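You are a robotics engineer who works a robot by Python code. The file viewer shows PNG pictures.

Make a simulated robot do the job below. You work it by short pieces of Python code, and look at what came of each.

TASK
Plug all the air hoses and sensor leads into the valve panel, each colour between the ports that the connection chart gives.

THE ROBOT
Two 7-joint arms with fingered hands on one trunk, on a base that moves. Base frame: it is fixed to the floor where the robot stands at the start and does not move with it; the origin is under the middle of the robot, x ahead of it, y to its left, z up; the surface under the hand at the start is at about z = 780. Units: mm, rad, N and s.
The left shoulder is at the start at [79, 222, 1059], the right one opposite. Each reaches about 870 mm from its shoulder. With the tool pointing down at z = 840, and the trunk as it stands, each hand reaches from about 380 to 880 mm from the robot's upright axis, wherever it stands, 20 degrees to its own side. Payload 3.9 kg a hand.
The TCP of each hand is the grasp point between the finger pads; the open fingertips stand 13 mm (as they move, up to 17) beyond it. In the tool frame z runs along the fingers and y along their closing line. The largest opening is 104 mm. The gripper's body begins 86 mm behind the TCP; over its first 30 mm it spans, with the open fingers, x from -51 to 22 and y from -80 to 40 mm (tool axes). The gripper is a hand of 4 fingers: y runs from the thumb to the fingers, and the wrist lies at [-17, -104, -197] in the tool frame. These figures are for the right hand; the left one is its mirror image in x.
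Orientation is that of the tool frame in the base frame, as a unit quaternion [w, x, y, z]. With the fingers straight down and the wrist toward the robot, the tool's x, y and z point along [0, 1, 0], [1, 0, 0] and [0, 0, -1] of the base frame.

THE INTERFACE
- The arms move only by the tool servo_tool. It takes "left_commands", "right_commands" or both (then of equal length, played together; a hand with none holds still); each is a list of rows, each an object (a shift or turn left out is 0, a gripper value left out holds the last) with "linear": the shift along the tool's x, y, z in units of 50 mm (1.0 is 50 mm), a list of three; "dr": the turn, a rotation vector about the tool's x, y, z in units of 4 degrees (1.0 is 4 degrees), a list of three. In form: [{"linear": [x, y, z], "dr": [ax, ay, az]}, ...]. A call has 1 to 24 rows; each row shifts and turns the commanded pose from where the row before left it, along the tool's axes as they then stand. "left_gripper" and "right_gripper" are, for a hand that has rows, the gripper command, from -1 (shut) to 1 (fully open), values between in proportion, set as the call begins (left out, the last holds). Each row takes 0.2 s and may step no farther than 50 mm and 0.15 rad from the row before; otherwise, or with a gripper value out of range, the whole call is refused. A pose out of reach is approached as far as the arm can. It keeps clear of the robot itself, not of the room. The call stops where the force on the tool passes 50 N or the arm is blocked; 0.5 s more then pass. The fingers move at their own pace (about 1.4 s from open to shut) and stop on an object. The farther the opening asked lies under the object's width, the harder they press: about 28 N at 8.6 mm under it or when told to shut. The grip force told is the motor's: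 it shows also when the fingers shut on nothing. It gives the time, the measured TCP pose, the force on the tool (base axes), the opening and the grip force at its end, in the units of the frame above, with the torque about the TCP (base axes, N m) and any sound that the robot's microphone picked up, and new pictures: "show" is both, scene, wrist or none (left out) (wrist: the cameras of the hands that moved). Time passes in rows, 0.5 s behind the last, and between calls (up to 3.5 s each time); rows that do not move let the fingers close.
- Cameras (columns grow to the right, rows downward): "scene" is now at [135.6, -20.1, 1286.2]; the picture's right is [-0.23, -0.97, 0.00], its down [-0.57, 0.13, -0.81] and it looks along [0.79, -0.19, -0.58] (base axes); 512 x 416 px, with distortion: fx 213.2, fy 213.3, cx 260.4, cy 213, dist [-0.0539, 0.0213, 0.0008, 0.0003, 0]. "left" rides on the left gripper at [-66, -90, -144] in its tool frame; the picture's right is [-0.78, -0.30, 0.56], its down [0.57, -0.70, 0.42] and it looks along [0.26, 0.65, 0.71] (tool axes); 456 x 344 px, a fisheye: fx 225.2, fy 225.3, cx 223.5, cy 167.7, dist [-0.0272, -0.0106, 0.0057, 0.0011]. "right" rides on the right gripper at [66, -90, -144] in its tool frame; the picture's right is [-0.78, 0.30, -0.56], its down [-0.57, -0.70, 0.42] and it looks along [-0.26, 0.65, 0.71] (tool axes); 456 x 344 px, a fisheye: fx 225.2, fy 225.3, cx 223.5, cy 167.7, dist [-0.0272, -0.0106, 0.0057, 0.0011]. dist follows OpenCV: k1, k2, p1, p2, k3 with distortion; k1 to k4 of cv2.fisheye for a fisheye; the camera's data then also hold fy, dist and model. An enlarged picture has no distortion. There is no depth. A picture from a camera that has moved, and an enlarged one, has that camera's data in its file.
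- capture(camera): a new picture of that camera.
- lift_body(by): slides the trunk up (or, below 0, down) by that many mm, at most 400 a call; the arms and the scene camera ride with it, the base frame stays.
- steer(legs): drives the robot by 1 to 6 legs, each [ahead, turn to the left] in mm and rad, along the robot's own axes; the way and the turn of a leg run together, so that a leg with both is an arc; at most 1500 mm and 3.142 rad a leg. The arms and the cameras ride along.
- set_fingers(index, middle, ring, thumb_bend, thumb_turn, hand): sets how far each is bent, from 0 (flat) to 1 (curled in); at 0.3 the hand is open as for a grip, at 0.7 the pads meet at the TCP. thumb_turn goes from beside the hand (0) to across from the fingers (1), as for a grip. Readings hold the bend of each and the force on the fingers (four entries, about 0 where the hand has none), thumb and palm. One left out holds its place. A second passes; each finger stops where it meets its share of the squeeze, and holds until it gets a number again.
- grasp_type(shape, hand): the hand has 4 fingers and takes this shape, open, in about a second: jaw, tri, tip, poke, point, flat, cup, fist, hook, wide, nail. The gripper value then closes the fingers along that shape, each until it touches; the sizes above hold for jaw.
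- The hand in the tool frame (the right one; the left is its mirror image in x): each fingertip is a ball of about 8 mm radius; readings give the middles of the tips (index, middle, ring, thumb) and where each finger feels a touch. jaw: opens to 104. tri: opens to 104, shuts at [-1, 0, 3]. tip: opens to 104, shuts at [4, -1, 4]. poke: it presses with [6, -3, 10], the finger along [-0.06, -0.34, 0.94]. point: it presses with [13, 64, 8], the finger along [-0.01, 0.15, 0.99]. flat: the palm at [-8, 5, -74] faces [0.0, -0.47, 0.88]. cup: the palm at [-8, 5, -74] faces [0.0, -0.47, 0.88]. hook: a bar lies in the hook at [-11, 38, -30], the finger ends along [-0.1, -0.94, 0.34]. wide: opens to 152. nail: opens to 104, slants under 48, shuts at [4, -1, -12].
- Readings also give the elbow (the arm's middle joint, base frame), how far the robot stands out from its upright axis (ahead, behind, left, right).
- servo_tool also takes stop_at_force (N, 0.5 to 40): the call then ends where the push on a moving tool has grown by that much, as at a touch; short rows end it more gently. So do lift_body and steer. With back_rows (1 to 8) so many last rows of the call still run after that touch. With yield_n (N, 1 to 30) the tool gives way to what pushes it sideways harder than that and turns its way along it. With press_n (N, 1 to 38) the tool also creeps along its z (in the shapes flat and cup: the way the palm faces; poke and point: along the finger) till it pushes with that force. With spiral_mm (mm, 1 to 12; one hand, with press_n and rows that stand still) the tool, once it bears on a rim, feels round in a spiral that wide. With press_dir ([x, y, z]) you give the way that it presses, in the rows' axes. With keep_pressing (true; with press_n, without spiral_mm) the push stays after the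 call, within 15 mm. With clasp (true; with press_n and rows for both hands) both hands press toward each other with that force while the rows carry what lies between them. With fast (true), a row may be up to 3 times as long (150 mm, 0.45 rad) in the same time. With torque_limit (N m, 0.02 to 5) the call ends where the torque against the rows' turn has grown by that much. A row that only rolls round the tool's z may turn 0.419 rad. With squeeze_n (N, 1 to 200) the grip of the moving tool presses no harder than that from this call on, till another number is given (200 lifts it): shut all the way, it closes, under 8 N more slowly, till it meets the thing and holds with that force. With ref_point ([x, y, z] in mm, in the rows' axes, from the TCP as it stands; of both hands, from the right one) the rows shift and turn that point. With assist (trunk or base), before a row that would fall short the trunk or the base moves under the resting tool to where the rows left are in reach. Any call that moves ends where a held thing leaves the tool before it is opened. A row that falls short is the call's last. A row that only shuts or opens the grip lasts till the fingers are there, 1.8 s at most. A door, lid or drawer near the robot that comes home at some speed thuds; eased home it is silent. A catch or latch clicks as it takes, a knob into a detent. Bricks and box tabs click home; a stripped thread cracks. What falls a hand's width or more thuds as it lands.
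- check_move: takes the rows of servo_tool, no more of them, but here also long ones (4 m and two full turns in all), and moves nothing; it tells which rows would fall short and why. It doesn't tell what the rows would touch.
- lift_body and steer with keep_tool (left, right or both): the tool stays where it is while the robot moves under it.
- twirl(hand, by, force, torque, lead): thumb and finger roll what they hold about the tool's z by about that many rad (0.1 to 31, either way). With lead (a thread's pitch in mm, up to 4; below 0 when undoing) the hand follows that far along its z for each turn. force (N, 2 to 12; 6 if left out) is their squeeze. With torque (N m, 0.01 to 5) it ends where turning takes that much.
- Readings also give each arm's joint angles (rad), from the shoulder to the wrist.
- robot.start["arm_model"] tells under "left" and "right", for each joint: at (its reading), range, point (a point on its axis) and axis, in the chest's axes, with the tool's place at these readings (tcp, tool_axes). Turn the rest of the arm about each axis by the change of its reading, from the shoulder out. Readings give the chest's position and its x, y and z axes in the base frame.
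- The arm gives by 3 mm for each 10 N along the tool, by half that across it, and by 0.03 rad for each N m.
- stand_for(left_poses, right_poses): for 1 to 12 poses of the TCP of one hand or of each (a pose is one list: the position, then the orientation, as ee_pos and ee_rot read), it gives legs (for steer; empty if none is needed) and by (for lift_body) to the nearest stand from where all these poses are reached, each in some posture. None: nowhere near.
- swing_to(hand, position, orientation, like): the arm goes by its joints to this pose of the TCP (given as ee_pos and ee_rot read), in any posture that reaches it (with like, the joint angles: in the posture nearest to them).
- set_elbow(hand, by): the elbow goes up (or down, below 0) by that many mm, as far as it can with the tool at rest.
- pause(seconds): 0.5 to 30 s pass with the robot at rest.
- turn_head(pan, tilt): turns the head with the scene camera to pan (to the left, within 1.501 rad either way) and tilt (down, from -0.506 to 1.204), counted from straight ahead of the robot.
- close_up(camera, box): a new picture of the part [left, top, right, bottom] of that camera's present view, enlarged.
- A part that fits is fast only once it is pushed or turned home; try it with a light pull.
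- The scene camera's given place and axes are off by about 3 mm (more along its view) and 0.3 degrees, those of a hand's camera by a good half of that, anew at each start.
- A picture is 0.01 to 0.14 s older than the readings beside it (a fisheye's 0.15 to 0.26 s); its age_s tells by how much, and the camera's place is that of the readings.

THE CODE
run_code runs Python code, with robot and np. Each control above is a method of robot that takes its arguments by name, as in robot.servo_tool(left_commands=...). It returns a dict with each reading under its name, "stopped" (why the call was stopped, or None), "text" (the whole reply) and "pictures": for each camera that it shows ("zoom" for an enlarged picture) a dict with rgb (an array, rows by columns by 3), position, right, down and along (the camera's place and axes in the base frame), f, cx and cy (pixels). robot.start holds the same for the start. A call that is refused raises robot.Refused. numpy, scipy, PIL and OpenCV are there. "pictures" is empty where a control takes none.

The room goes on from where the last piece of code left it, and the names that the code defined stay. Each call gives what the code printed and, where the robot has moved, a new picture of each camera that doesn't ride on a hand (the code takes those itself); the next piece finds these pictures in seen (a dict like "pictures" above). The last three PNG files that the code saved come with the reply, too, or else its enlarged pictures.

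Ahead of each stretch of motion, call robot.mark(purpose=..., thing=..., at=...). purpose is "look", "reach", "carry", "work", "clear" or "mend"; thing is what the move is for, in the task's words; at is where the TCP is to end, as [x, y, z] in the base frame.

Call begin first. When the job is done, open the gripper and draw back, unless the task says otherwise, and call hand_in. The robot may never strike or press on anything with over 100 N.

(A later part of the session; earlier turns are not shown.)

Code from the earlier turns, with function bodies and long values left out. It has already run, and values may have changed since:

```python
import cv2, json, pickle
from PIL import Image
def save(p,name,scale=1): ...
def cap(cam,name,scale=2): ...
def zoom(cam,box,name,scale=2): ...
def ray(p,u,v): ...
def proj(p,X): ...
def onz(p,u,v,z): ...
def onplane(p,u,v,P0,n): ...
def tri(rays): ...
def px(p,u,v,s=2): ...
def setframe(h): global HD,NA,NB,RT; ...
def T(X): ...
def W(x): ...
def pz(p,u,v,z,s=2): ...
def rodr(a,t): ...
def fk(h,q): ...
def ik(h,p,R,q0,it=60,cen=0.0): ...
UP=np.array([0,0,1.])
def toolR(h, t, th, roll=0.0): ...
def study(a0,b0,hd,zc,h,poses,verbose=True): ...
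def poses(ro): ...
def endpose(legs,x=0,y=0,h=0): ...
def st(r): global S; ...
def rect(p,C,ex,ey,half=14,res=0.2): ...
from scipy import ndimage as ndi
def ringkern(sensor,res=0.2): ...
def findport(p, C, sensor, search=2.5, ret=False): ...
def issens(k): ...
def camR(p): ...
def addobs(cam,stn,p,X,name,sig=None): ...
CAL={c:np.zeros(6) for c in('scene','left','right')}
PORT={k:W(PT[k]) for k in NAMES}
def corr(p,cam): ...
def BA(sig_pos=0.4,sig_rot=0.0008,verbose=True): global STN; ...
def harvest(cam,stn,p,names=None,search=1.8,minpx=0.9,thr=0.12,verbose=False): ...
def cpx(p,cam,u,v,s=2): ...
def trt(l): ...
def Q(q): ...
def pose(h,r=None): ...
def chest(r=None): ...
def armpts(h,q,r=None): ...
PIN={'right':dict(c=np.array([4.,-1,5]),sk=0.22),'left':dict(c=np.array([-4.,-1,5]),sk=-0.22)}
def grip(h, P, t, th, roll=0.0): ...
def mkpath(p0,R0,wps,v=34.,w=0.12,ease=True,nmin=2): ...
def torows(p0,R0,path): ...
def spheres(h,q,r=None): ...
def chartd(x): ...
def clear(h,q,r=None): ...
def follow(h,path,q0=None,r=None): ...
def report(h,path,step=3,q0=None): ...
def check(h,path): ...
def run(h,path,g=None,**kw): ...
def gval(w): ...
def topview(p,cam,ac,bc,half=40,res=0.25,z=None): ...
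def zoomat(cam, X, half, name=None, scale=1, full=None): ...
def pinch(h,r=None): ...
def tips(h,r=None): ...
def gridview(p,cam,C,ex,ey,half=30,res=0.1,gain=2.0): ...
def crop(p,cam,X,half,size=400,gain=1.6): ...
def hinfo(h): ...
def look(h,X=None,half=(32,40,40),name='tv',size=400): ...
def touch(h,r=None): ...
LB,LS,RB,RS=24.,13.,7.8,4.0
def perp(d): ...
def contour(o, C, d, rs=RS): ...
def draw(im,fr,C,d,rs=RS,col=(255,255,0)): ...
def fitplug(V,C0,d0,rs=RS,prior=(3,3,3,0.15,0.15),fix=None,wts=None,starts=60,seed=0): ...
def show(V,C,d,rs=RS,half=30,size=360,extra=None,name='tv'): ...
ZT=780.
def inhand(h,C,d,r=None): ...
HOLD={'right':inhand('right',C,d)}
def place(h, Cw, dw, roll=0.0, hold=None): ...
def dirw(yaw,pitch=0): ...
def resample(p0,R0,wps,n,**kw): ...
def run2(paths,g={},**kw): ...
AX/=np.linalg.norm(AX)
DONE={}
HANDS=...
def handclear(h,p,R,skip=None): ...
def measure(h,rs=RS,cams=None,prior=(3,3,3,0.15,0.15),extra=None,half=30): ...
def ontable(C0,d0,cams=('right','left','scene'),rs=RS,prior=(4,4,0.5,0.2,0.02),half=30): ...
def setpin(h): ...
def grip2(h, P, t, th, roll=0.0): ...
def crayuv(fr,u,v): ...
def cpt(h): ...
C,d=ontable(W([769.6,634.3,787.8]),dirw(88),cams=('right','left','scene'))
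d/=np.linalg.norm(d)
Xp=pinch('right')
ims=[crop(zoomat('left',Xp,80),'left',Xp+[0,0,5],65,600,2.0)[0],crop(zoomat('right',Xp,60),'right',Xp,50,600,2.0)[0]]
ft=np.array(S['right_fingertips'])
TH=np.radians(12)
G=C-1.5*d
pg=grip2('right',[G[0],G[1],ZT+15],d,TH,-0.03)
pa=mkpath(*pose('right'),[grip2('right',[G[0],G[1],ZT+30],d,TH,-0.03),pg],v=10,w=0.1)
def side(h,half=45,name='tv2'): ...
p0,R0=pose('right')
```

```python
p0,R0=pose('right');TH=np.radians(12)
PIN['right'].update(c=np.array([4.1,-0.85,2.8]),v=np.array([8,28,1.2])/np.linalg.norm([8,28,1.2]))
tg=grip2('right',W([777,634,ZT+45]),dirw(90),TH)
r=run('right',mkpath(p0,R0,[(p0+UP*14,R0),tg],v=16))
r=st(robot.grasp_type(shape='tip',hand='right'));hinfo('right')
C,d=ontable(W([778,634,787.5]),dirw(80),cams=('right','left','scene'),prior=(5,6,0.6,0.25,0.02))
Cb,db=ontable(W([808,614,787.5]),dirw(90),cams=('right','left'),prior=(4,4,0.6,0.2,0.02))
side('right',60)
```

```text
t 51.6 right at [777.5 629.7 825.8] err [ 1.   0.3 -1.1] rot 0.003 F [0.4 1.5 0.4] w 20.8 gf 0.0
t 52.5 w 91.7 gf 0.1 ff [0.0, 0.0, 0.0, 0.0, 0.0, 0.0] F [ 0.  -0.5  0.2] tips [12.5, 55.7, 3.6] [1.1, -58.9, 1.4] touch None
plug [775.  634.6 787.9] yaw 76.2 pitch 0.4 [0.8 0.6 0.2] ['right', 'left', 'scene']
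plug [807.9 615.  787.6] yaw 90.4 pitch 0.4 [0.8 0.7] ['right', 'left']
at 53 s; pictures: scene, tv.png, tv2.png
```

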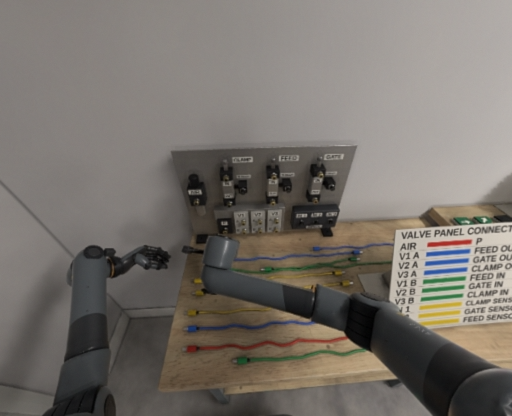

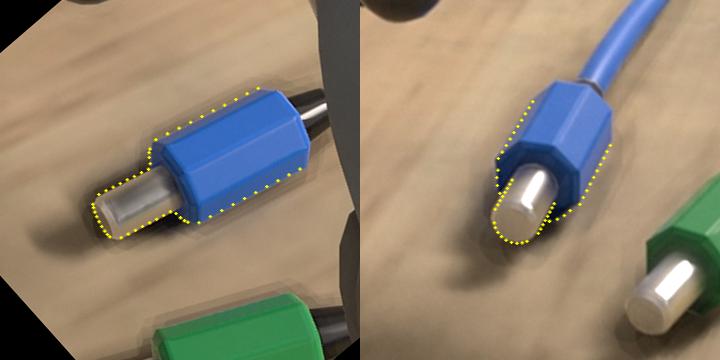

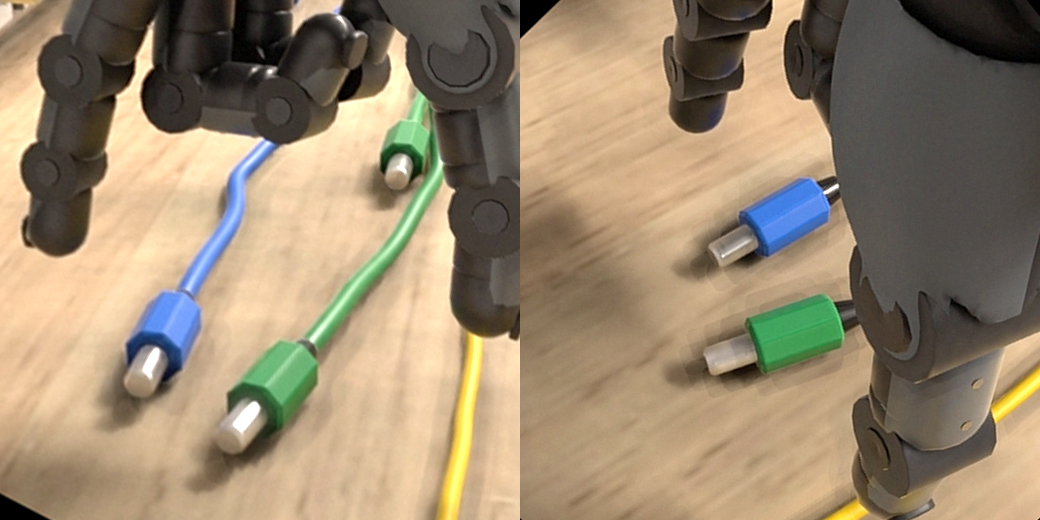

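```python
dg=dirw(82);G=C-0.5*dg-0.8*NA
pg=grip2('right',[G[0],G[1],ZT+16],dg,TH,0.03)
pa=mkpath(*pose('right'),[grip2('right',[G[0],G[1],ZT+34],dg,TH,0.03)],v=4,w=0.05,nmin=6)
robot.mark(purpose='reach',thing='green air hose plug',at=pg[0].tolist())
r=run('right',pa,g=gval(21));hinfo('right')
r=run('right',mkpath(*pose('right'),[pg],v=8));hinfo('right')
p0,R0=pose('right')
r=st(robot.servo_tool(right_commands=[{}]*4,press_n=6,press_dir=(R0.T@-UP).tolist()));hinfo('right');print(tips('right')[[0,3]],touch('right'),cpt('right'))
side('right',35)
```

```text
t 54.3 right at [773.7 629.  816.5] err [ 0.6 -0.5  0.6] rot 0.008 F [-0.5  0.1  0.5] w 22.9 gf 9.4
t 54.3 w 22.9 gf 9.4 ff [0.1, 0.0, 0.1, 0.0, 0.0, 0.0] F [-0.5  0.1  0.5] tips [8.0, 10.1, 3.2] [0.5, -19.6, 1.7] touch None
t 55.4 right at [773.6 628.9 799.2] err [ 0.4 -0.7  1.3] rot 0.004 F [-0.  -0.6  0.5] w 20.0 gf 0.0
t 55.4 w 20.0 gf 0.0 ff [0.0, 0.0, 0.1, 0.0, 0.0, 0.1] F [-0.  -0.6  0.5] tips [7.5, 17.5, 3.2] [0.1, -19.2, 2.8] touch None
t 56.5 w 20.2 gf 0.1 ff [6.4, 0.1, 0.1, 0.0, 0.5, 0.1] F [ 1.3 -0.1  7.9] tips [7.5, 17.5, 3.2] [0.1, -19.2, 2.8] touch [[4.4, 19.4, 12.8], None, None, [-6.1, -21.9, 11.5]]
[[791.5 630.6 790.3]
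 [755.  638.9 790.6]] [array([792.4, 628.9, 780.2]), None, None, array([750.4, 636.1, 781. ])] [789.8 629.8 789.8]
at 57 s; pictures: scene, tv2.png
```

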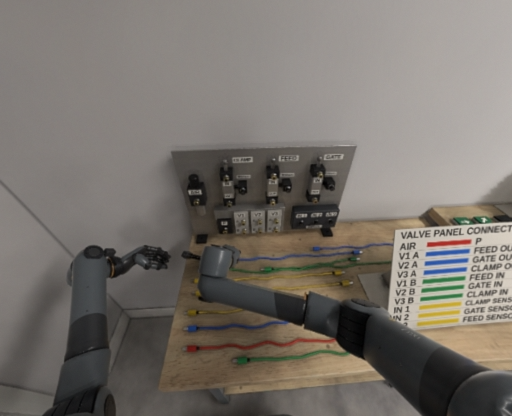

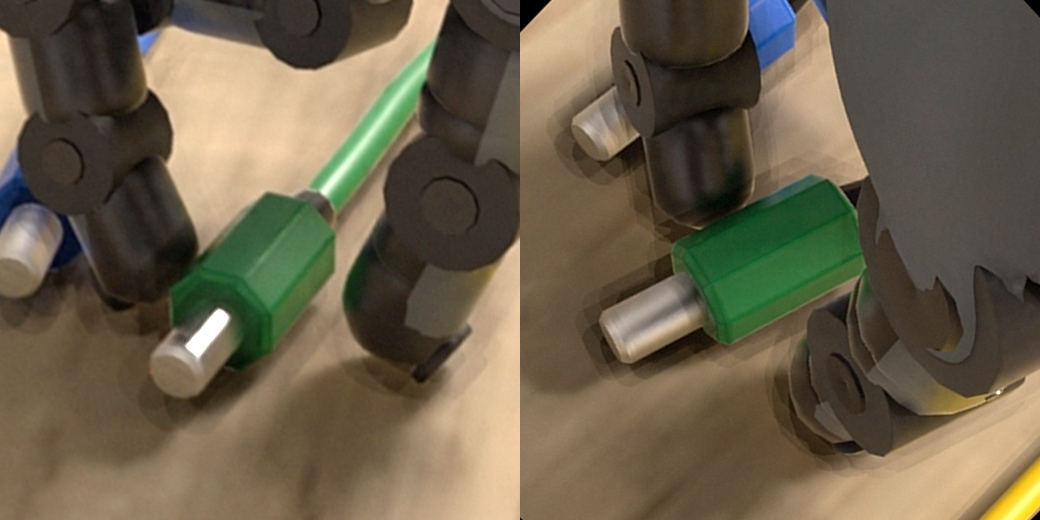

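```python
p0,R0=pose('right')
r=st(robot.servo_tool(right_commands=[{}]*3,right_gripper=-1,squeeze_n=7,press_n=4,press_dir=(R0.T@-UP).tolist()));hinfo('right');print(tips('right')[[0,3]],touch('right'),cpt('right'))
Xp=pinch('right');full=robot.capture(camera='left')['pictures']['left']
za=zoomat('left',Xp,30,full=full);ims=[crop(za,'left',Xp,25,300,2.0)[0]]
p0,R0=pose('right');robot.mark(purpose='carry',thing='green air hose plug to V1 B',at=(p0+UP*14).tolist())
r=run('right',[(p0+UP*z,R0) for z in (4,9,14)]);hinfo('right');Xp=pinch('right')
for i in range(3):
    za=zoomat('left',Xp,30,full=full);ims.append(crop(za,'left',Xp,25,300,2.0)[0])
    if i<2: r=st(robot.pause(seconds=2));hinfo('right')
Image.fromarray(np.hstack(ims)).save('tv2.png')
```

```text
t 57.6 w 9.3 gf 7.0 ff [10.1, 0.1, 0.0, 0.1, 7.0, 0.0] F [1.1 0.  2.8] tips [8.8, 12.1, 3.5] [-0.7, -12.8, 2.6] touch [[4.7, 8.4, 7.8], None, None, [0.8, -6.5, 2.7]]
[[786.9 634.4 790.4]
 [760.3 635.9 790.6]] [array([782. , 633.1, 785.6]), None, None, array([766.7, 634.7, 790.5])] [789.5 623.  786.1]
t 58.6 right at [771.5 630.9 804.2] err [-0.7  0.  -2.5] rot 0.003 F [-0.2 -0.2  0.4] w 9.4 gf 3.8
t 58.6 w 9.4 gf 3.8 ff [4.0, 0.0, 0.0, 0.0, 4.1, 0.0] F [-0.2 -0.2  0.4] tips [8.1, 12.7, 4.4] [-0.7, -12.8, 2.6] touch [[6.3, 7.1, 3.7], None, None, [0.3, -7.2, 2.7]]
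t 60.7 w 9.4 gf 2.9 ff [3.9, 0.0, 0.0, 0.0, 4.1, 0.0] F [ 0.9 -0.8  0.2] tips [8.1, 12.7, 4.4] [0.8, -13.7, 3.8] touch [[6.9, 6.8, 4.5], None, None, [2.1, -7.4, 3.0]]
t 62.7 w 8.2 gf 3.5 ff [4.2, 0.1, 0.1, 0.0, 4.1, 0.1] F [-0.7 -0.9  0. ] tips [8.1, 12.7, 4.4] [-0.1, -12.7, 2.6] touch [[6.8, 7.3, 4.9], None, None, [2.5, -6.9, 3.1]]
at 63 s; pictures: scene, tv2.png
```

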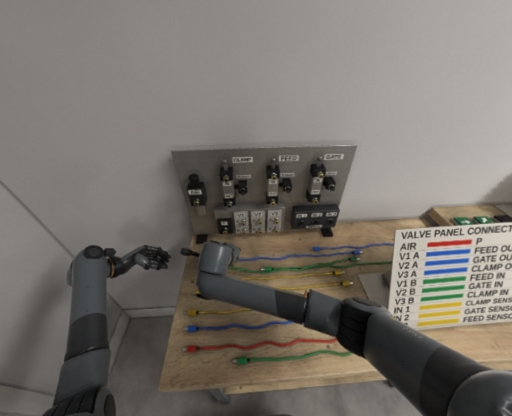

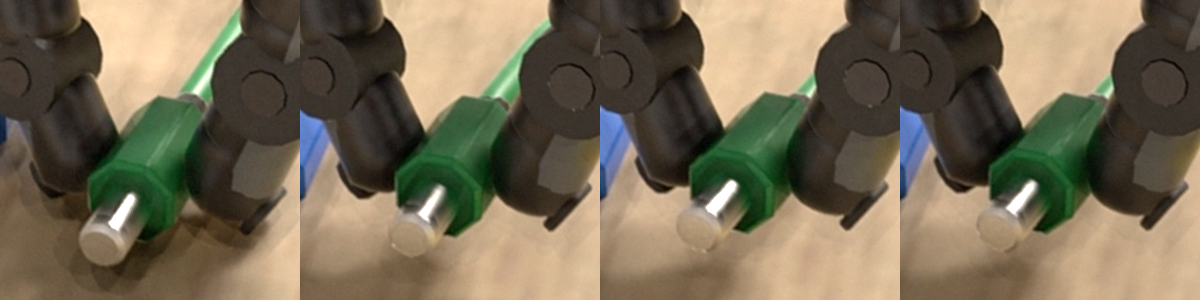

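```python
def endon(h,half=25):
    o='left' if h=='right' else 'right';Xp=pinch(h);return crop(zoomat(o,Xp,30),o,Xp,half,300,2.0)[0]
r=st(robot.servo_tool(right_commands=[{}]*2,right_gripper=-1,squeeze_n=13));hinfo('right');ims=[endon('right')]
HOLD['right']=(np.array([5.,-0.5,6]),np.array([0.95,-0.3,0.12])/np.linalg.norm([0.95,-0.3,0.12]))
V,C,d=measure('right',cams=('right','left'),prior=(3,3,3,0.2,0.2))
r=st(robot.pause(seconds=1.5));hinfo('right');ims.append(endon('right'))
Image.fromarray(np.hstack(ims)).save('tv2.png')
HOLD['right']=inhand('right',C,d)
V,C,d=measure('right',cams=('right','left'),prior=(2,2,2,0.1,0.1))
```

```text
t 63.4 w 8.1 gf 5.8 ff [6.4, 0.0, 0.0, 0.0, 6.4, 0.1] F [0.3 1.  1.2] tips [8.3, 12.5, 3.9] [-1.0, -12.9, 3.0] touch [[6.0, 6.5, 4.0], None, None, [1.1, -7.3, 3.8]]
plug [774.3 634.4 795.5] [-0.     0.916  0.402] in hand [2.5 1.7 9.2] [ 0.894 -0.39  -0.219] score [0.6 0.5] ['right', 'left']
t 65.0 w 9.0 gf 5.4 ff [6.7, 0.0, 0.1, 0.1, 6.7, 0.0] F [-0.4  0.  -1.2] tips [9.1, 12.0, 4.9] [-0.3, -13.3, 3.1] touch [[5.9, 8.1, 4.5], None, None, [1.8, -5.4, 2.5]]
plug [775.6 635.  794.6] [-0.047  0.893  0.448] in hand [ 3.4  2.6 10.2] [ 0.863 -0.426 -0.271] score [0.6 0.5] ['right', 'left']
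at 65 s; pictures: scene, tv2.png, tv.png
```

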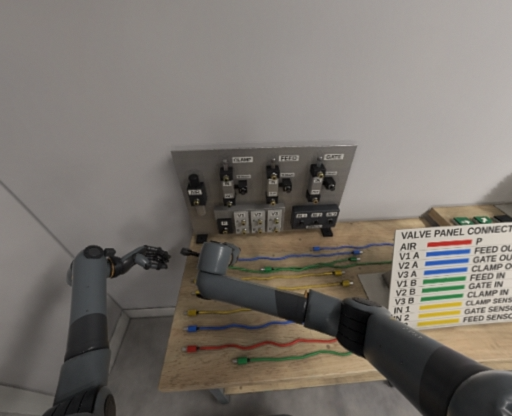

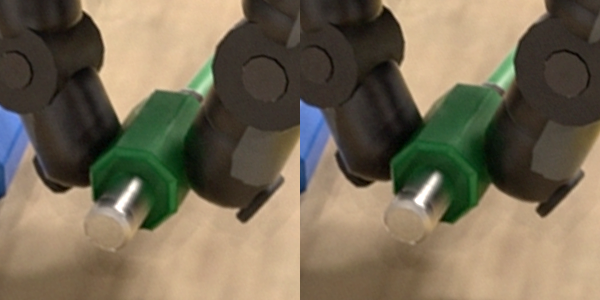

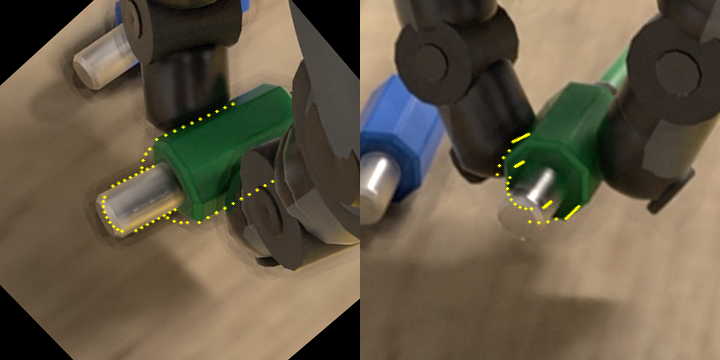

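```python
def contour(o,C,d,rs=RS):
    v=o-(C+d*18);ca=(v@d)/np.linalg.norm(v);v-=d*(v@d);v/=np.linalg.norm(v);n=np.cross(d,v);P=[];N=[];I=[]
    sa=np.sqrt(1-ca*ca);fs=1 if ca>0 else -1
    s0=13.5 if fs>0 else min(22,13.5+6.5*abs(ca)/sa)
    for sg in(1,-1):
        s=np.linspace(s0,23.5,8)[:,None];P.append(C+d*s+sg*rs*n);N.append(np.tile(sg*n,(8,1)));I+=[0]*8
        s=np.linspace(-10,10.5,10)[:,None];P.append(C+d*s+sg*RB*n);N.append(np.tile(sg*n,(10,1)));I+=[1]*10
    a=np.linspace(-1.2,1.2,9)[:,None];rd=np.sin(a)*n-fs*np.cos(a)*v
    re=rs-0.7*sa
    P.append(C+d*(24.2+0.7*sa)+re*rd);N.append(np.sin(a)*n*abs(ca)+np.cos(a)*(d*sa-fs*v*abs(ca))+1e-3*d);I+=[2]*9
    a=np.r_[np.linspace(-1.4,-0.75,4),np.linspace(0.75,1.4,4)][:,None];rd=np.sin(a)*n-fs*np.cos(a)*v
    P.append(C+d*(11.0+0.8*sa)+(RB-0.8*sa)*rd);N.append(np.sin(a)*n*abs(ca)+np.cos(a)*(d*sa-fs*v*abs(ca))+1e-3*d);I+=[3]*8
    if ca>0.5:
        a=np.linspace(-1.2,1.2,7)[:,None];rd=np.sin(a)*n+np.cos(a)*v
        P.append(C+d*24.8+(rs-0.6)*rd);N.append(np.sin(a)*n*abs(ca)+np.cos(a)*(d*sa-v*abs(ca)));I+=[2]*7
    return np.vstack(P),np.vstack(N),np.array(I)
p,R=pose('right');c0=np.array([4.5,-0.5,6.]);d0=np.array([0.95,-0.28,0.1]);d0/=np.linalg.norm(d0)
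C,d,sc=fitplug(V,p+R@c0,R@d0,prior=(2.5,1.5,2,0.12,0.12));show(V,C,d,size=480);print(T(C),np.array2string(T(d),precision=3),inhand('right',C,d),sc)
```

```text
[772.9 632.9 797.7] [0.143 0.975 0.17 ] (array([1.1, 0.9, 6.7]), array([ 1. , -0.3,  0. ])) [0.6 0.4]
at 65 s; pictures: tv.png
```

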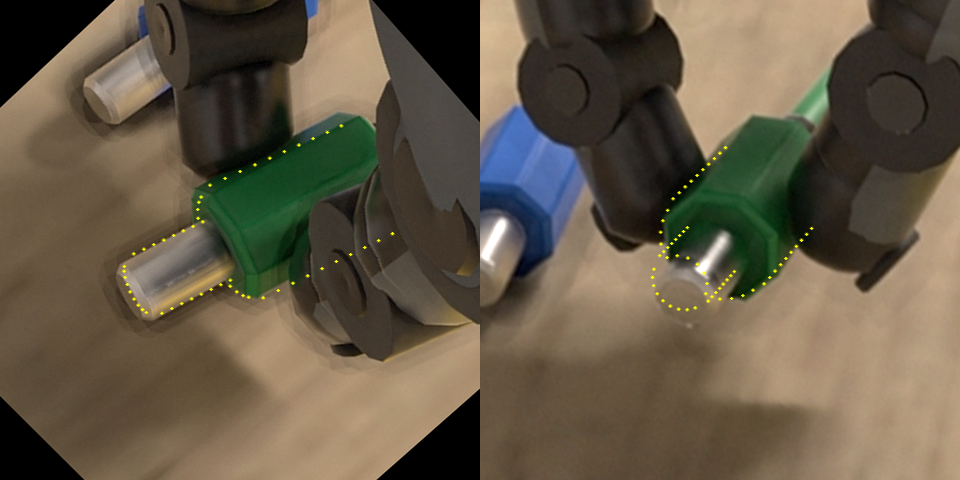

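```python
fr={c:crop(V[c],c,C+d*10,30,480)[1] for c in V}
A_,e1_=tri([crayuv(fr['right'],139,290),crayuv(fr['left'],209,297)]);B_,e2_=tri([crayuv(fr['right'],226,251),crayuv(fr['left'],241,243)])
dd=(A_-B_)/np.linalg.norm(A_-B_);print(T(A_),T(B_),e1_,e2_,np.linalg.norm(A_-B_),np.array2string(T(dd),precision=3),inhand('right',B_-12*dd,dd),tips('right')[[0,3]])
```

```text
[776.1 656.9 800.1] [773.7 645.4 800.7] [0.7531480991047488, 0.753148099104805] [0.04957670134312541, 0.04957670134314406] 11.746186458193154 [ 0.204  0.978 -0.049] (array([ 1.7, -1.1,  3.3]), array([ 0.9, -0.2,  0.2])) [[786.2 635.3 800.5]
 [759.3 636.8 801.6]]
at 65 s; pictures: none, as the robot has not moved
```

```python
p0,R0=pose('right');Xp=pinch('right');ft=tips('right');ax=W(ft[0]-ft[3]);ax/=np.linalg.norm(ax)
def about(p,R,X,ax,ang,shift=0): 
    Rr=rodr(ax,ang);return X+Rr@(p-X)+shift,Rr@R
print(np.array2string(T(ax),precision=2))
pa=[about(p0,R0,Xp,ax,np.radians(a),UP*z) for a,z in [(1,-4),(4,-8),(9,-9.5),(14,-9.5),(19,-9.5),(21,-9.5)]]
print(np.degrees(np.arccos(-pa[-1][1][2,2])),report('right',pa,0) and '')
robot.mark(purpose='work',thing='green air hose plug, turned in the pinch',at=pa[-1][0].tolist())
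r=run('right',pa);hinfo('right');print(tips('right')[[0,3]],touch('right'));ims=[endon('right')]
p0,R0=pose('right');robot.mark(purpose='carry',thing='green air hose plug to V1 B',at=(p0+UP*16).tolist())
r=run('right',[(p0+UP*z,R0) for z in (4,10,16)],g=-1,squeeze_n=18);hinfo('right');ims.append(endon('right'))
Xp=pinch('right');ims.append(crop(zoomat('right',Xp,30),'right',Xp,25,300,2.0)[0])
Image.fromarray(np.hstack(ims)).save('tv2.png')
```

```text
[ 1.   -0.06 -0.04]
5 [771. 630. 793.] [ 0.58  0.25 -1.05  1.51  0.09 -1.11  1.86] e0.0 {'chart': (131, 'fore'), 'table': 4, 'panel': 68, 'elb': array([443., 279., 966.])}
min chart (131, 'fore') table 4 panel 66 maxerr 0.0
32.0999299761879 
t 66.5 right at [773.4 629.4 793.6] err [ 2.1 -0.9  1. ] rot 0.002 F [ 0.4 -0.6 -0.1] w 9.6 gf 6.2
t 66.5 w 9.6 gf 6.2 ff [6.9, 0.0, 0.1, 0.1, 6.9, 0.1] F [ 0.4 -0.6 -0.1] tips [9.1, 12.0, 4.9] [-0.3, -13.3, 3.1] touch [[5.9, 8.2, 4.3], None, None, [2.1, -5.8, 2.6]]
[[788.4 634.3 792. ]
 [761.4 635.8 793.1]] [array([783.6, 633. , 791.5]), None, None, array([769.2, 634.6, 793.4])]
t 67.9 right at [772.1 628.1 808.7] err [-1.3 -1.3 -0.9] rot 0.003 F [ 0.7  0.1 -0.5] w 8.9 gf 8.0
t 67.9 w 8.9 gf 8.0 ff [8.1, 0.0, 0.0, 0.0, 8.2, 0.1] F [ 0.7  0.1 -0.5] tips [8.2, 11.9, 4.9] [-0.3, -13.3, 3.1] touch [[6.7, 6.9, 3.9], None, None, [2.6, -7.1, 3.2]]
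at 68 s; pictures: scene, tv2.png
```

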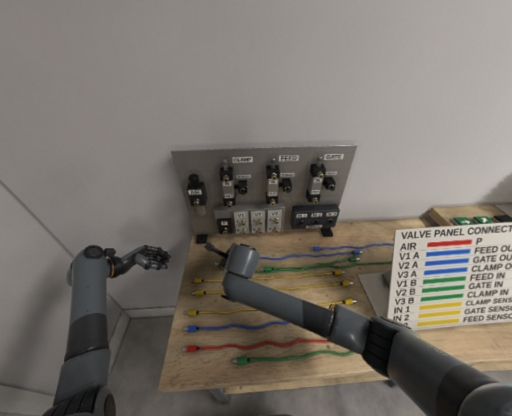

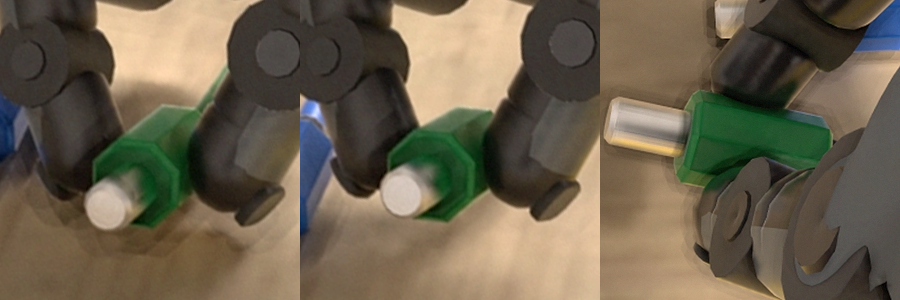

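```python
def holdguess(h,th,back=0.0):
    ft=np.array(S[h+'_fingertips']);y=ft[0]-ft[3];y/=np.linalg.norm(y);sg=1 if h=='right' else -1
    x=np.array([sg,0,0.]);x-=y*(x@y);x/=np.linalg.norm(x);z=np.cross(x,y)*sg
    dl=np.cos(th)*x+np.sin(th)*z;PIN[h]['sk']=np.arctan2(y[0],y[1])
    return (ft[0]+ft[3])/2+back*dl+0.7*(np.cos(th)*z-np.sin(th)*x),dl
HOLD['right']=holdguess('right',np.radians(21),-2.5);print(HOLD['right'])
# panel parts in the table frame: (a front, b centre, half b, z low, z high)
BOX=[]
for b in (595.5,450.6,306):
    BOX+=[(896,b,19,958,1094),(905,b,8,1094,1135),(896,b-48,14,1010,1042),(905,b-26,10,1018,1034)]
BOX+=[(896,700,26,972,1075),(896,700,16,920,972),(896,525,130,815,945),(896,285,95,825,925)]
def handclear(h,p,R):
    sg=1 if h=='right' else -1;best=(99,'')
    for i,(c,rad) in enumerate(HANDS):
        x=T(p+R@(np.array(c)*[sg,1,1]));c_=[(938-x[0]-rad,'plate')]
        for a,b,hb,z0,z1 in BOX: c_.append((np.linalg.norm([max(0,a-x[0]),max(0,abs(x[1]-b)-hb),max(0,z0-x[2],x[2]-z1)])-rad,'box%d'%b))
        for k,X in PORT.items():
            X=T(X);a0=X[0]-(36 if k in DONE else 0)
            c_.append((np.hypot(max(0,np.hypot(*(x[1:]-X[1:]))-9.5),max(0,a0-x[0]))-rad,k))
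        m=min(c_)
        if m[0]<best[0]: best=(m[0],m[1]+'/%d'%i)
    return round(float(best[0]),1),best[1]
def rolls(h,port,rng=np.arange(0.1,1.35,0.12)):
    sg=1 if h=='right' else -1
    for ro in rng:
        p,R=place(h,PORT[port]-AX*12,AX,sg*ro);print(round(ro,2),T(p+R@[sg*68,-95,-150]).round(),handclear(h,p,R))
rolls('right','V1 B')
for ro in (0.58,0.7):
    pa=mkpath(*pose('right'),[place('right',W([785,625,840]),dirw(70),0.1),place('right',W([810,585,852]),dirw(25),ro*0.7),place('right',PORT['V1 B']-AX*42,AX,ro)],v=25,w=0.12)
    report('right',pa,0);print(len(pa),check('right',pa+[place('right',PORT['V1 B']-AX*10,AX,ro)]))
```

```text
(array([1.5, 0.1, 3.8]), array([ 0.9, -0.3,  0.3]))
0.1 [ 908.  604. 1027.] (-17.0, 'box595/11')
0.22 [ 908.  581. 1032.] (-17.0, 'box595/11')
0.34 [ 908.  559. 1034.] (-17.0, 'box547/11')
0.46 [ 908.  536. 1033.] (-17.0, 'box547/11')
0.58 [ 908.  514. 1030.] (1.8, 'V1 A/7')
0.7 [ 908.  492. 1024.] (1.3, 'V1 A/7')
0.82 [ 907.  471. 1015.] (-15.6, 'box450/11')
0.94 [ 907.  451. 1004.] (-17.0, 'box450/11')
1.06 [907. 433. 990.] (-17.0, 'box450/11')
1.18 [907. 416. 975.] (-1.8, 'box450/11')
1.3 [907. 402. 958.] (-4.3, 'box525/11')
15 [837. 553. 848.] [ 0.79 -0.09 -0.46  1.13  0.26 -1.77  2.72] e0.0 {'chart': (190, 'fore'), 'table': 54, 'panel': -14, 'elb': array([ 484.,  378., 1008.])}
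min chart (130, 'fore') table 30 panel -14 maxerr 0.0
16 every row is in reach
15 [837. 552. 848.] [ 0.74 -0.08 -0.41  1.2   0.31 -1.73  2.69] e0.0 {'chart': (185, 'fore'), 'table': 51, 'panel': -14, 'elb': array([477., 370., 998.])}
min chart (130, 'fore') table 30 panel -14 maxerr 0.0
16 every row is in reach
at 68 s; pictures: scene
```

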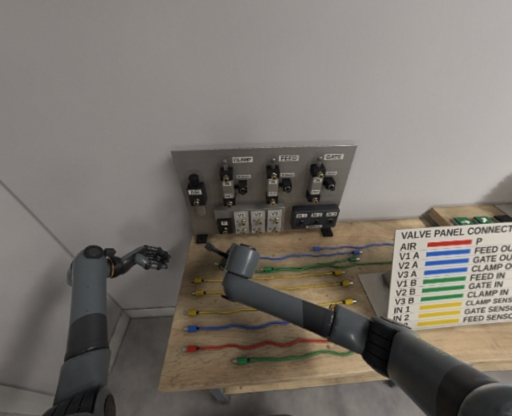

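```python
robot.mark(purpose='work',thing='green air hose plug, turned in the pinch',at=S['right_ee_pos'])
r=st(robot.set_fingers(thumb_turn=0.925,hand='right'));hinfo('right');print(S['right_bend']);ims=[endon('right')]
Xp=pinch('right');ims.append(crop(zoomat('right',Xp,30),'right',Xp,25,300,2.0)[0])
Image.fromarray(np.hstack(ims)).save('tv2.png')
HOLD['right']=holdguess('right',np.radians(21),-2.5);print(HOLD['right']);rolls('right','V1 B',np.arange(0.3,1.3,0.12))
```

```text
t 68.8 w 8.4 gf 5.0 ff [5.7, 0.0, 0.0, 0.0, 5.7, 0.0] F [-0.1  0.4  0.7] tips [8.0, 11.3, 3.8] [11.5, -12.3, 2.9] touch [[8.8, 6.1, 3.8], None, None, [11.7, -8.7, 3.1]]
[0.68, 1.0, 1.0, 0.67, 0.93]
(array([ 7.2, -0.9,  3.1]), array([0.9, 0.1, 0.4]))
0.3 [ 859.  604. 1027.] (12.4, 'V2 B/0')
0.42 [ 859.  582. 1032.] (9.6, 'V2 B/0')
0.54 [ 859.  559. 1034.] (6.4, 'CLAMP SENSOR/11')
0.66 [ 859.  537. 1034.] (6.4, 'CLAMP SENSOR/11')
0.78 [ 859.  514. 1030.] (7.0, 'V2 B/0')
0.9 [ 859.  492. 1024.] (8.3, 'V2 B/0')
1.02 [ 859.  471. 1015.] (10.6, 'V2 B/0')
1.14 [ 859.  451. 1004.] (12.4, 'FEED OUT/11')
1.26 [858. 433. 991.] (9.7, 'FEED OUT/11')
at 69 s; pictures: scene, tv2.png
```

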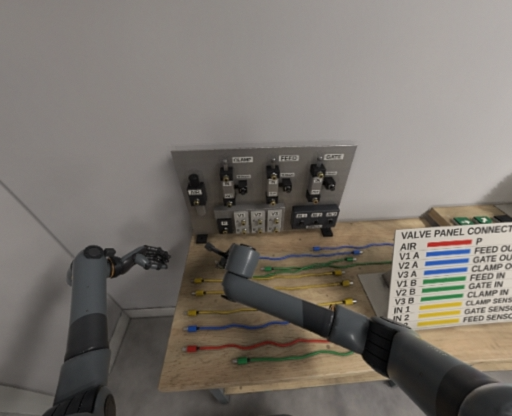

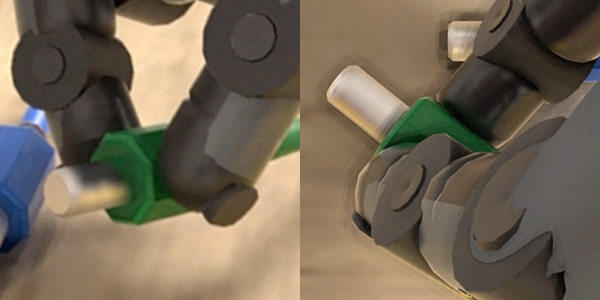

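```python
V,C,d=measure('right',cams=('right','left'),prior=(2.5,1.5,2,0.12,0.15));HOLD['right']=inhand('right',C,d)
import shutil;shutil.copy('tv.png','tv2.png')
ro=0.45
pa=mkpath(*pose('right'),[place('right',W([785,622,838]),dirw(42),0.15),place('right',W([808,580,850]),dirw(15),ro*0.8),place('right',PORT['V1 B']-AX*45,AX,ro)],v=24,w=0.11)
report('right',pa,0);print(len(pa),check('right',pa+[place('right',PORT['V1 B']-AX*10,AX,ro)]),handclear('right',*place('right',PORT['V1 B']-AX*12,AX,ro)))
```

```text
plug [773.2 637.2 806.8] [0.582 0.795 0.172] in hand [ 6.1 -2.   6.4] [0.93  0.2   0.309] score [0.6 0.4] ['right', 'left']
11 [830. 549. 847.] [ 0.69  0.04 -0.73  1.33  0.08 -1.67  2.39] e0.0 {'chart': (163, 'fore'), 'table': 57, 'panel': 30, 'elb': array([468., 341., 984.])}
min chart (129, 'fore') table 31 panel 30 maxerr 0.0
12 every row is in reach (6.2, 'V2 B/0')
at 72 s; pictures: scene, tv.png, tv2.png
```

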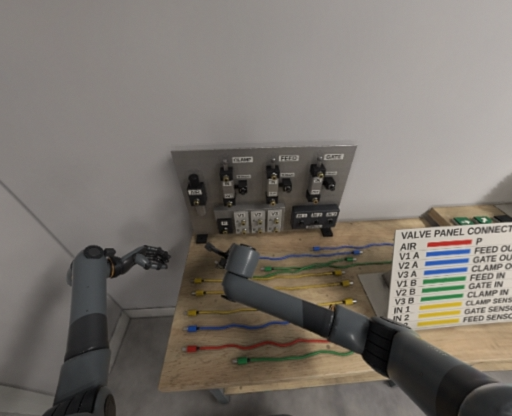

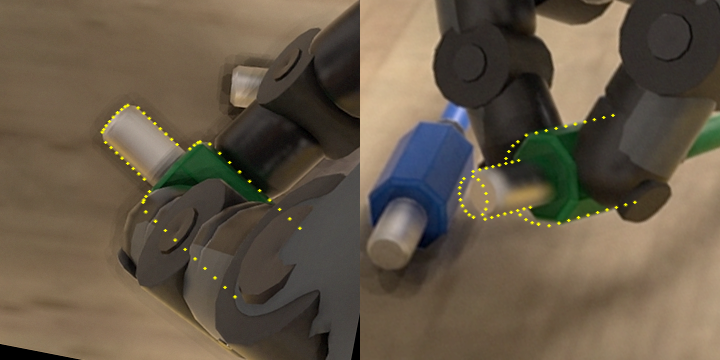

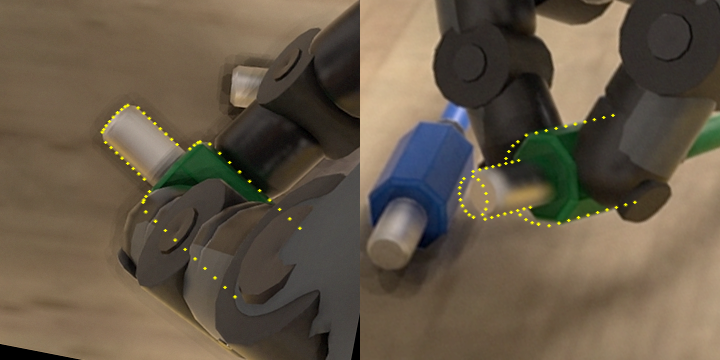

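```python
robot.mark(purpose='carry',thing='green air hose plug to V1 B',at=pa[-1][0].tolist())
r=run('right',pa);hinfo('right')
def snap(h,port,cams=None):
    p,R=pose(h);C0=p+R@HOLD[h][0];d0=R@HOLD[h][1];V={}
    for cam in (cams or (h,'left' if h=='right' else 'right')):
        z=zoomat(cam,(C0+PORT[port])/2+8*d0,42)
        if z is not None: V[cam]=z
    return V,C0,d0
V,C0,d0=snap('right','V1 B')
C,d,sc=fitplug(V,C0,d0,prior=(2.5,2,2,0.12,0.15));show(V,C,d,size=560,half=40,extra=PORT['V1 B'])
print(T(C),np.array2string(T(d),precision=3),inhand('right',C,d),sc,'tip-port',T(C+25*d-PORT['V1 B']))
```

```text
t 74.3 right at [831.3 549.9 848.1] err [1.6 1.  0.7] rot 0.004 F [-0.1 -0.1 -1.3] w 8.0 gf 6.3
t 74.3 w 8.0 gf 6.3 ff [6.6, 0.1, 0.1, 0.0, 6.4, 0.1] F [-0.1 -0.1 -1.3] tips [8.0, 11.3, 3.8] [11.5, -12.3, 2.9] touch [[9.4, 6.0, 3.5], None, None, [10.7, -8.7, 2.8]]
[835.1 555.3 846.8] [ 0.999 -0.04  -0.01 ] (array([ 3.2, -3.7,  4.6]), array([0.9, 0.2, 0.3])) [0.2 0.4] tip-port [-22.    0.8   1.6]
at 74 s; pictures: scene, tv.png
```

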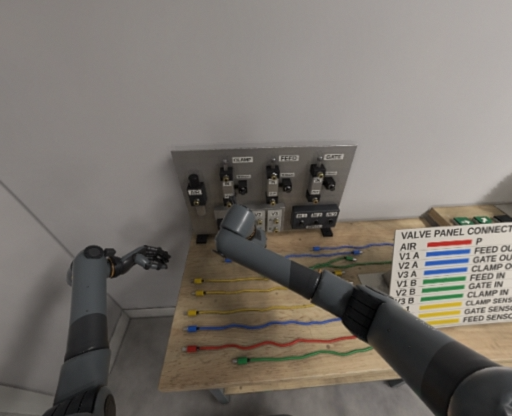

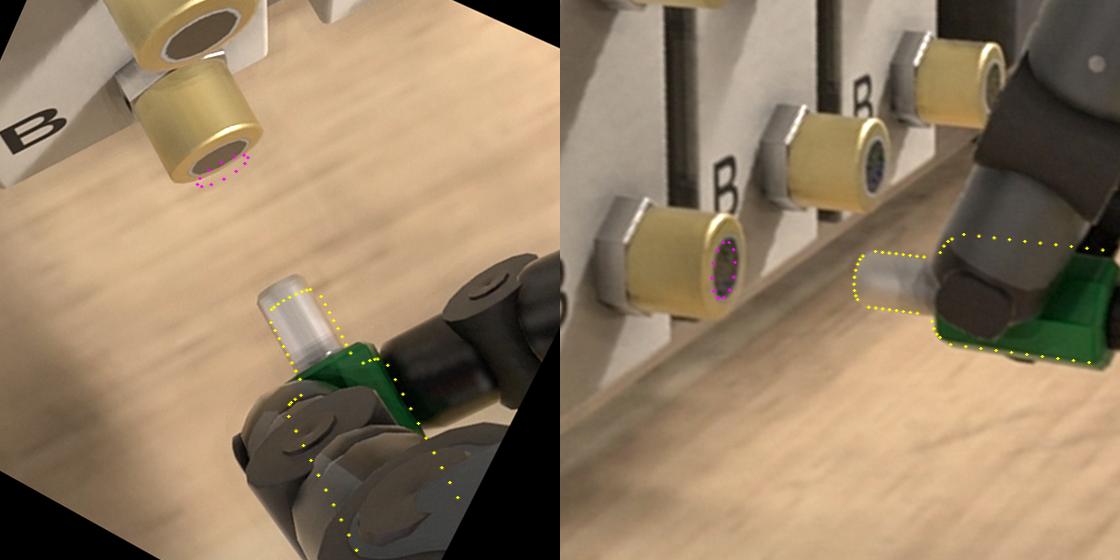

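```python
def regport(p,cam,port,search=4.0):
    # shift the camera so that the port falls where it is seen; returns a picture dict already corrected
    pc=corr(p,cam);X=PORT[port];o=pc['position'];dd=X-o;L=np.linalg.norm(dd);dd/=L;ex=np.cross(dd,UP);ex/=np.linalg.norm(ex);ey=np.cross(dd,ex)
    res=0.1;half=search+9.5;im=np.log(rect(pc,X,ex,ey,half=half,res=res).astype(np.float32)+12)
    g=np.arange(-90,91)*res;U,Vv=np.meshgrid(g,g);Y=X+U[...,None]*ex+Vv[...,None]*ey;D=Y-o;Z=o+D*(((X-o)@AX)/(D@AX))[...,None];rr=np.linalg.norm(Z-X,axis=2)
    lum=im.mean(2);yel=im[...,0]-im[...,2]
    K=lambda m:(m/m.sum()).astype(np.float32)
    if issens(port): sc=cv2.matchTemplate(lum,K((rr>3.2)&(rr<4.4))-0.5*K(rr<2.7)-0.5*K((rr>5)&(rr<6.5)),cv2.TM_CCORR)
    else: sc=cv2.matchTemplate(lum,K((rr>4.4)&(rr<6.0))-K((rr>2.0)&(rr<4.0)),cv2.TM_CCORR)+0.7*cv2.matchTemplate(yel,K((rr>5.6)&(rr<7.3))-K(rr<5.0),cv2.TM_CCORR)
    sc=ndi.gaussian_filter(sc,1.0,mode='nearest');i,j=np.unravel_index(sc.argmax(),sc.shape);c=(sc.shape[0]-1)/2
    sh=(j-c)*res*ex+(i-c)*res*ey
    q=dict(pc);q['position']=o-sh;return q,sh,float(sc.max())
CAL['raw']=np.zeros(6)
def rel(h,port,V,C0,d0,prior=(3,2,2,0.12,0.15),size=500,half=34):
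    rs=3.0 if issens(port) else RS;V2={}
    for cam,p in V.items():
        q,sh,s=regport(p,cam,port);V2['raw_'+cam]=q;print(cam,'shift',T(sh),'score %.2f'%s)
    C,d,sc=fitplug(V2,C0,d0,rs=rs,prior=prior);show(V2,C,d,rs=rs,size=size,half=half,extra=PORT[port])
    c,dl=inhand(h,C,d);print('axis',np.array2string(T(d),precision=3),'hold',c,np.array2string(dl,precision=3),sc,'tip-port',T(C+25*d-PORT[port]))
    return C,d
C,d=rel('right','V1 B',V,C0,d0)
```

```text
right shift [ 1.9 -0.5  0.6] score 0.50
left shift [-0.3 -0.3  0.4] score 0.73
axis [1.    0.024 0.003] hold [ 3.3 -3.9  5.1] [0.933 0.17  0.317] [0.3 0.4] tip-port [-21.8   2.8   1.6]
at 74 s; pictures: tv.png
```

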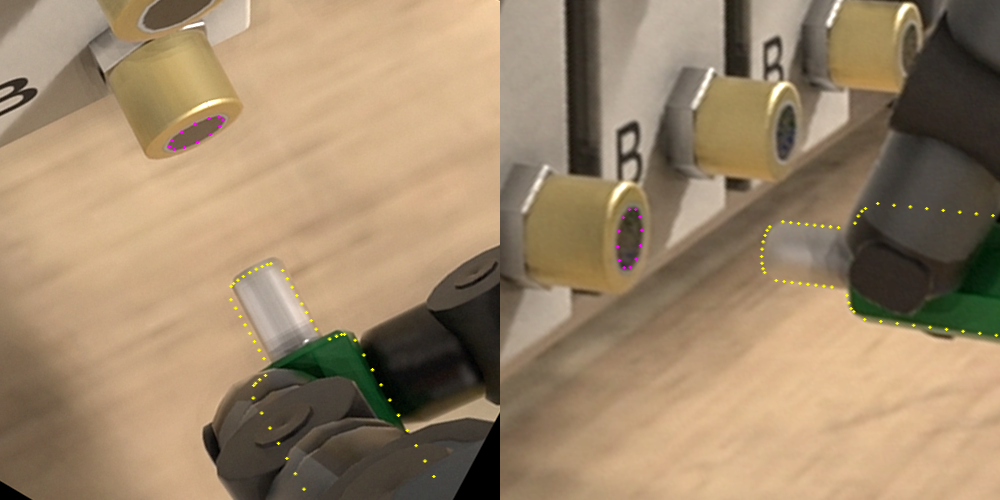

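```python
HOLD['right']=inhand('right',C,d)
def aim(h,port,gap,C,d):
    # smallest turn and shift that put the plug on the port's axis, its tip gap mm short
    p,R=pose(h);ax=np.cross(d,AX);s=np.linalg.norm(ax);Rr=rodr(ax/s,np.arcsin(s)) if s>1e-6 else np.eye(3)
    return PORT[port]-AX*(25+gap)+Rr@(p-C),Rr@R
tg=aim('right','V1 B',4,C,d);p0,R0=pose('right')
robot.mark(purpose='carry',thing='green air hose plug to V1 B',at=tg[0].tolist())
r=run('right',mkpath(p0,R0,[tg],v=8));hinfo('right')
V,C0,d0=snap('right','V1 B');C,d=rel('right','V1 B',V,C0,d0,prior=(1.5,1.5,1.5,0.06,0.06),half=26)
```

```text
t 75.6 right at [847.7 548.2 845.8] err [-1.3  0.2 -0.8] rot 0.005 F [ 0.2 -0.5  0.6] w 8.0 gf 6.6
t 75.6 w 8.0 gf 6.6 ff [6.6, 0.0, 0.0, 0.1, 6.5, 0.1] F [ 0.2 -0.5  0.6] tips [8.0, 11.3, 3.8] [11.5, -12.3, 2.9] touch [[8.6, 6.3, 3.2], None, None, [10.8, -9.7, 2.9]]
right shift [ 2.3 -1.7  0.6] score 0.23
left shift [-0.3 -0.2  0.2] score 0.70
axis [ 1.    -0.024  0.018] hold [ 4.8 -3.9  5.6] [0.939 0.185 0.291] [0.4 0.4] tip-port [-3.8  0.1 -0.2]
at 76 s; pictures: scene, tv.png
```

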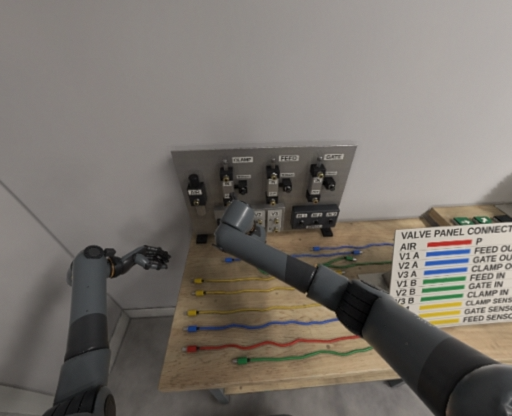

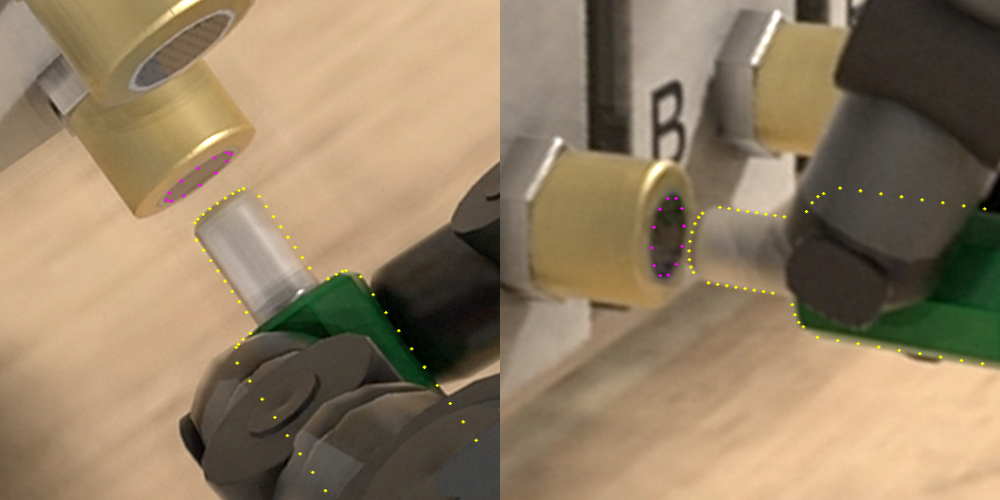

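```python
p0,R0=pose('right');HOLD['right']=inhand('right',C,d)
pa=[(p0+AX*x,R0) for x in np.arange(2.5,20.1,2.5)]
robot.mark(purpose='work',thing='green air hose plug into V1 B',at=(p0+AX*17).tolist())
r=run('right',pa,stop_at_force=7);hinfo('right');print('moved',T(pose('right')[0]-p0),[l for l in r['text'].split('\n') if 'sound' in l or 'click' in l])
def peek(h,port,half=26,size=420,cams=None,name='tv'):
    ims=[];X=PORT[port]-AX*10
    for cam in (cams or (h,'left' if h=='right' else 'right')):
        z=zoomat(cam,X,half+8)
        if z is not None: ims.append(crop(z,cam,X,half,size)[0])
    Image.fromarray(np.hstack(ims)).save(name+'.png')
peek('right','V1 B')
```

```text
STOPPED: stopped in row 7 (right hand): the force on the tool changed by as much as was asked; the commanded pose now lies on the row's line, as far along as the tool got
t 77.4 right at [859.7 548.6 846.1] err [-7.9  0.5  0.3] rot 0.000 F [ 1.2  0.4 -0.7] w 8.1 gf 6.3
t 77.4 w 8.1 gf 6.3 ff [6.2, 0.0, 0.0, 0.1, 6.3, 0.1] F [ 1.2  0.4 -0.7] tips [8.3, 9.8, 3.8] [11.1, -12.3, 2.6] touch [[8.8, 4.4, 3.5], None, None, [11.3, -8.9, 3.3]]
moved [12.1  0.4  0.3] []
at 77 s; pictures: scene, tv.png
```

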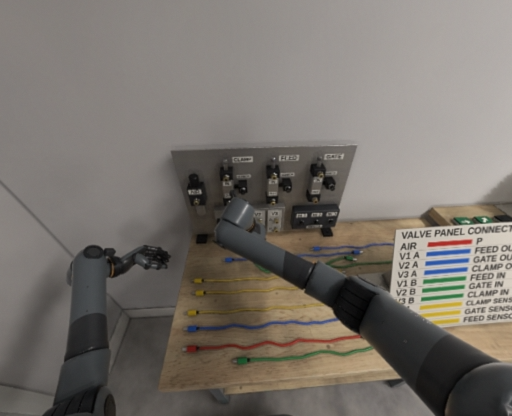

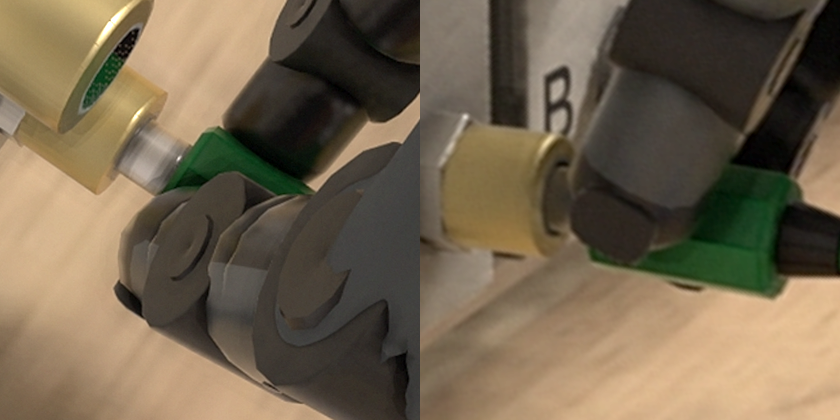

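```python
p0,R0=pose('right')
r=st(robot.servo_tool(right_commands=[{}]*6,right_gripper=None,squeeze_n=26,press_n=14,press_dir=(R0.T@AX).tolist())) if False else None
r=st(robot.servo_tool(right_commands=[{}],squeeze_n=26))
r=st(robot.set_fingers(index=0.8,thumb_bend=0.8,hand='right'));hinfo('right')
r=st(robot.servo_tool(right_commands=[{}]*5,press_n=14,press_dir=(R0.T@AX).tolist()));hinfo('right');print('moved',T(pose('right')[0]-p0))
KN=set(robot.start)|{'right_touch','left_touch'}
def extra(r): return [l for l in r['text'].split('\n') if l.split(':')[0] not in KN and 'joints allow' not in l]
print(extra(r))
peek('right','V1 B')
```

```text
t 79.0 w 7.1 gf 14.0 ff [12.7, 0.1, 0.0, 0.0, 15.4, 0.0] F [2.1 2.5 2.1] tips [8.6, 11.4, 4.9] [8.5, -10.7, 3.2] touch [[7.7, 7.3, 3.7], None, None, [9.1, -7.8, 3.1]]
t 80.2 w 7.4 gf 14.8 ff [13.2, 0.1, 0.0, 0.0, 16.3, 0.0] F [-10.5   1.9   0.2] tips [8.6, 11.4, 4.9] [6.2, -10.2, 3.3] touch [[7.8, 6.4, 4.0], None, None, [5.9, -8.6, 3.2]]
moved [ 3.5  0.1 -0.4]
['left_mean force: [-0.44, -0.2, 0.08]', 'right_mean force: [-3.95, 5.89, 1.75]']
at 80 s; pictures: scene, tv.png
```

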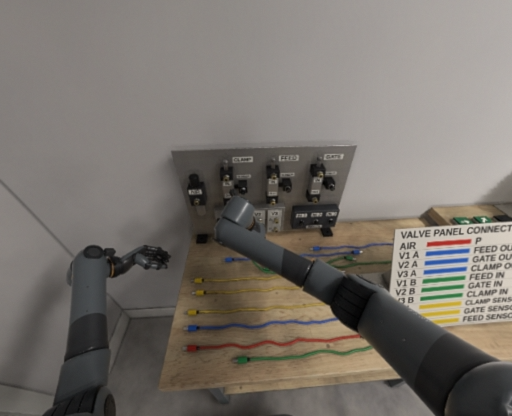

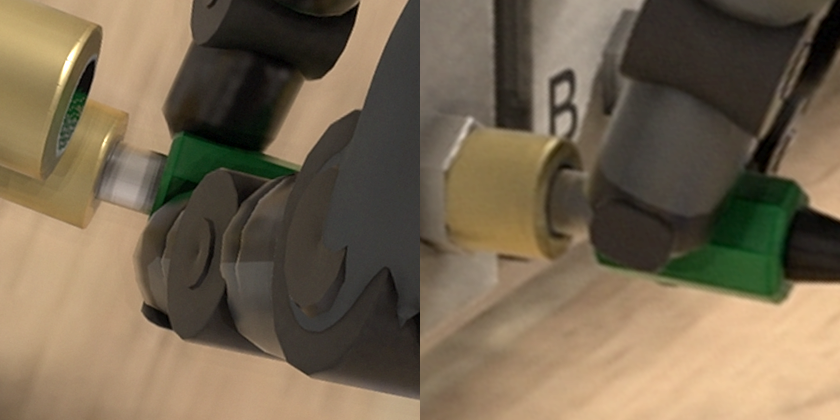

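```python
print(np.array2string(T(S['right_ft_torque']),precision=3))
p0,R0=pose('right')
r=st(robot.servo_tool(right_commands=[{}]*6,press_n=20,press_dir=(R0.T@AX).tolist()));hinfo('right');print('moved',T(pose('right')[0]-p0),extra(r))
peek('right','V1 B')
```

```text
[ 0.085 -0.005 -0.03 ]
t 81.9 w 6.9 gf 13.2 ff [11.2, 0.1, 0.0, 0.0, 15.0, 0.0] F [-7.9  2.5  3. ] tips [7.9, 11.1, 3.7] [4.0, -9.6, 2.7] touch [[6.6, 7.4, 4.1], None, None, [2.3, -8.3, 2.4]]
moved [6.8 1.2 2.9] ['left_mean force: [0.01, -0.28, -0.06]', 'right_mean force: [-8.4, 9.4, 2.63]']
at 82 s; pictures: scene, tv.png
```

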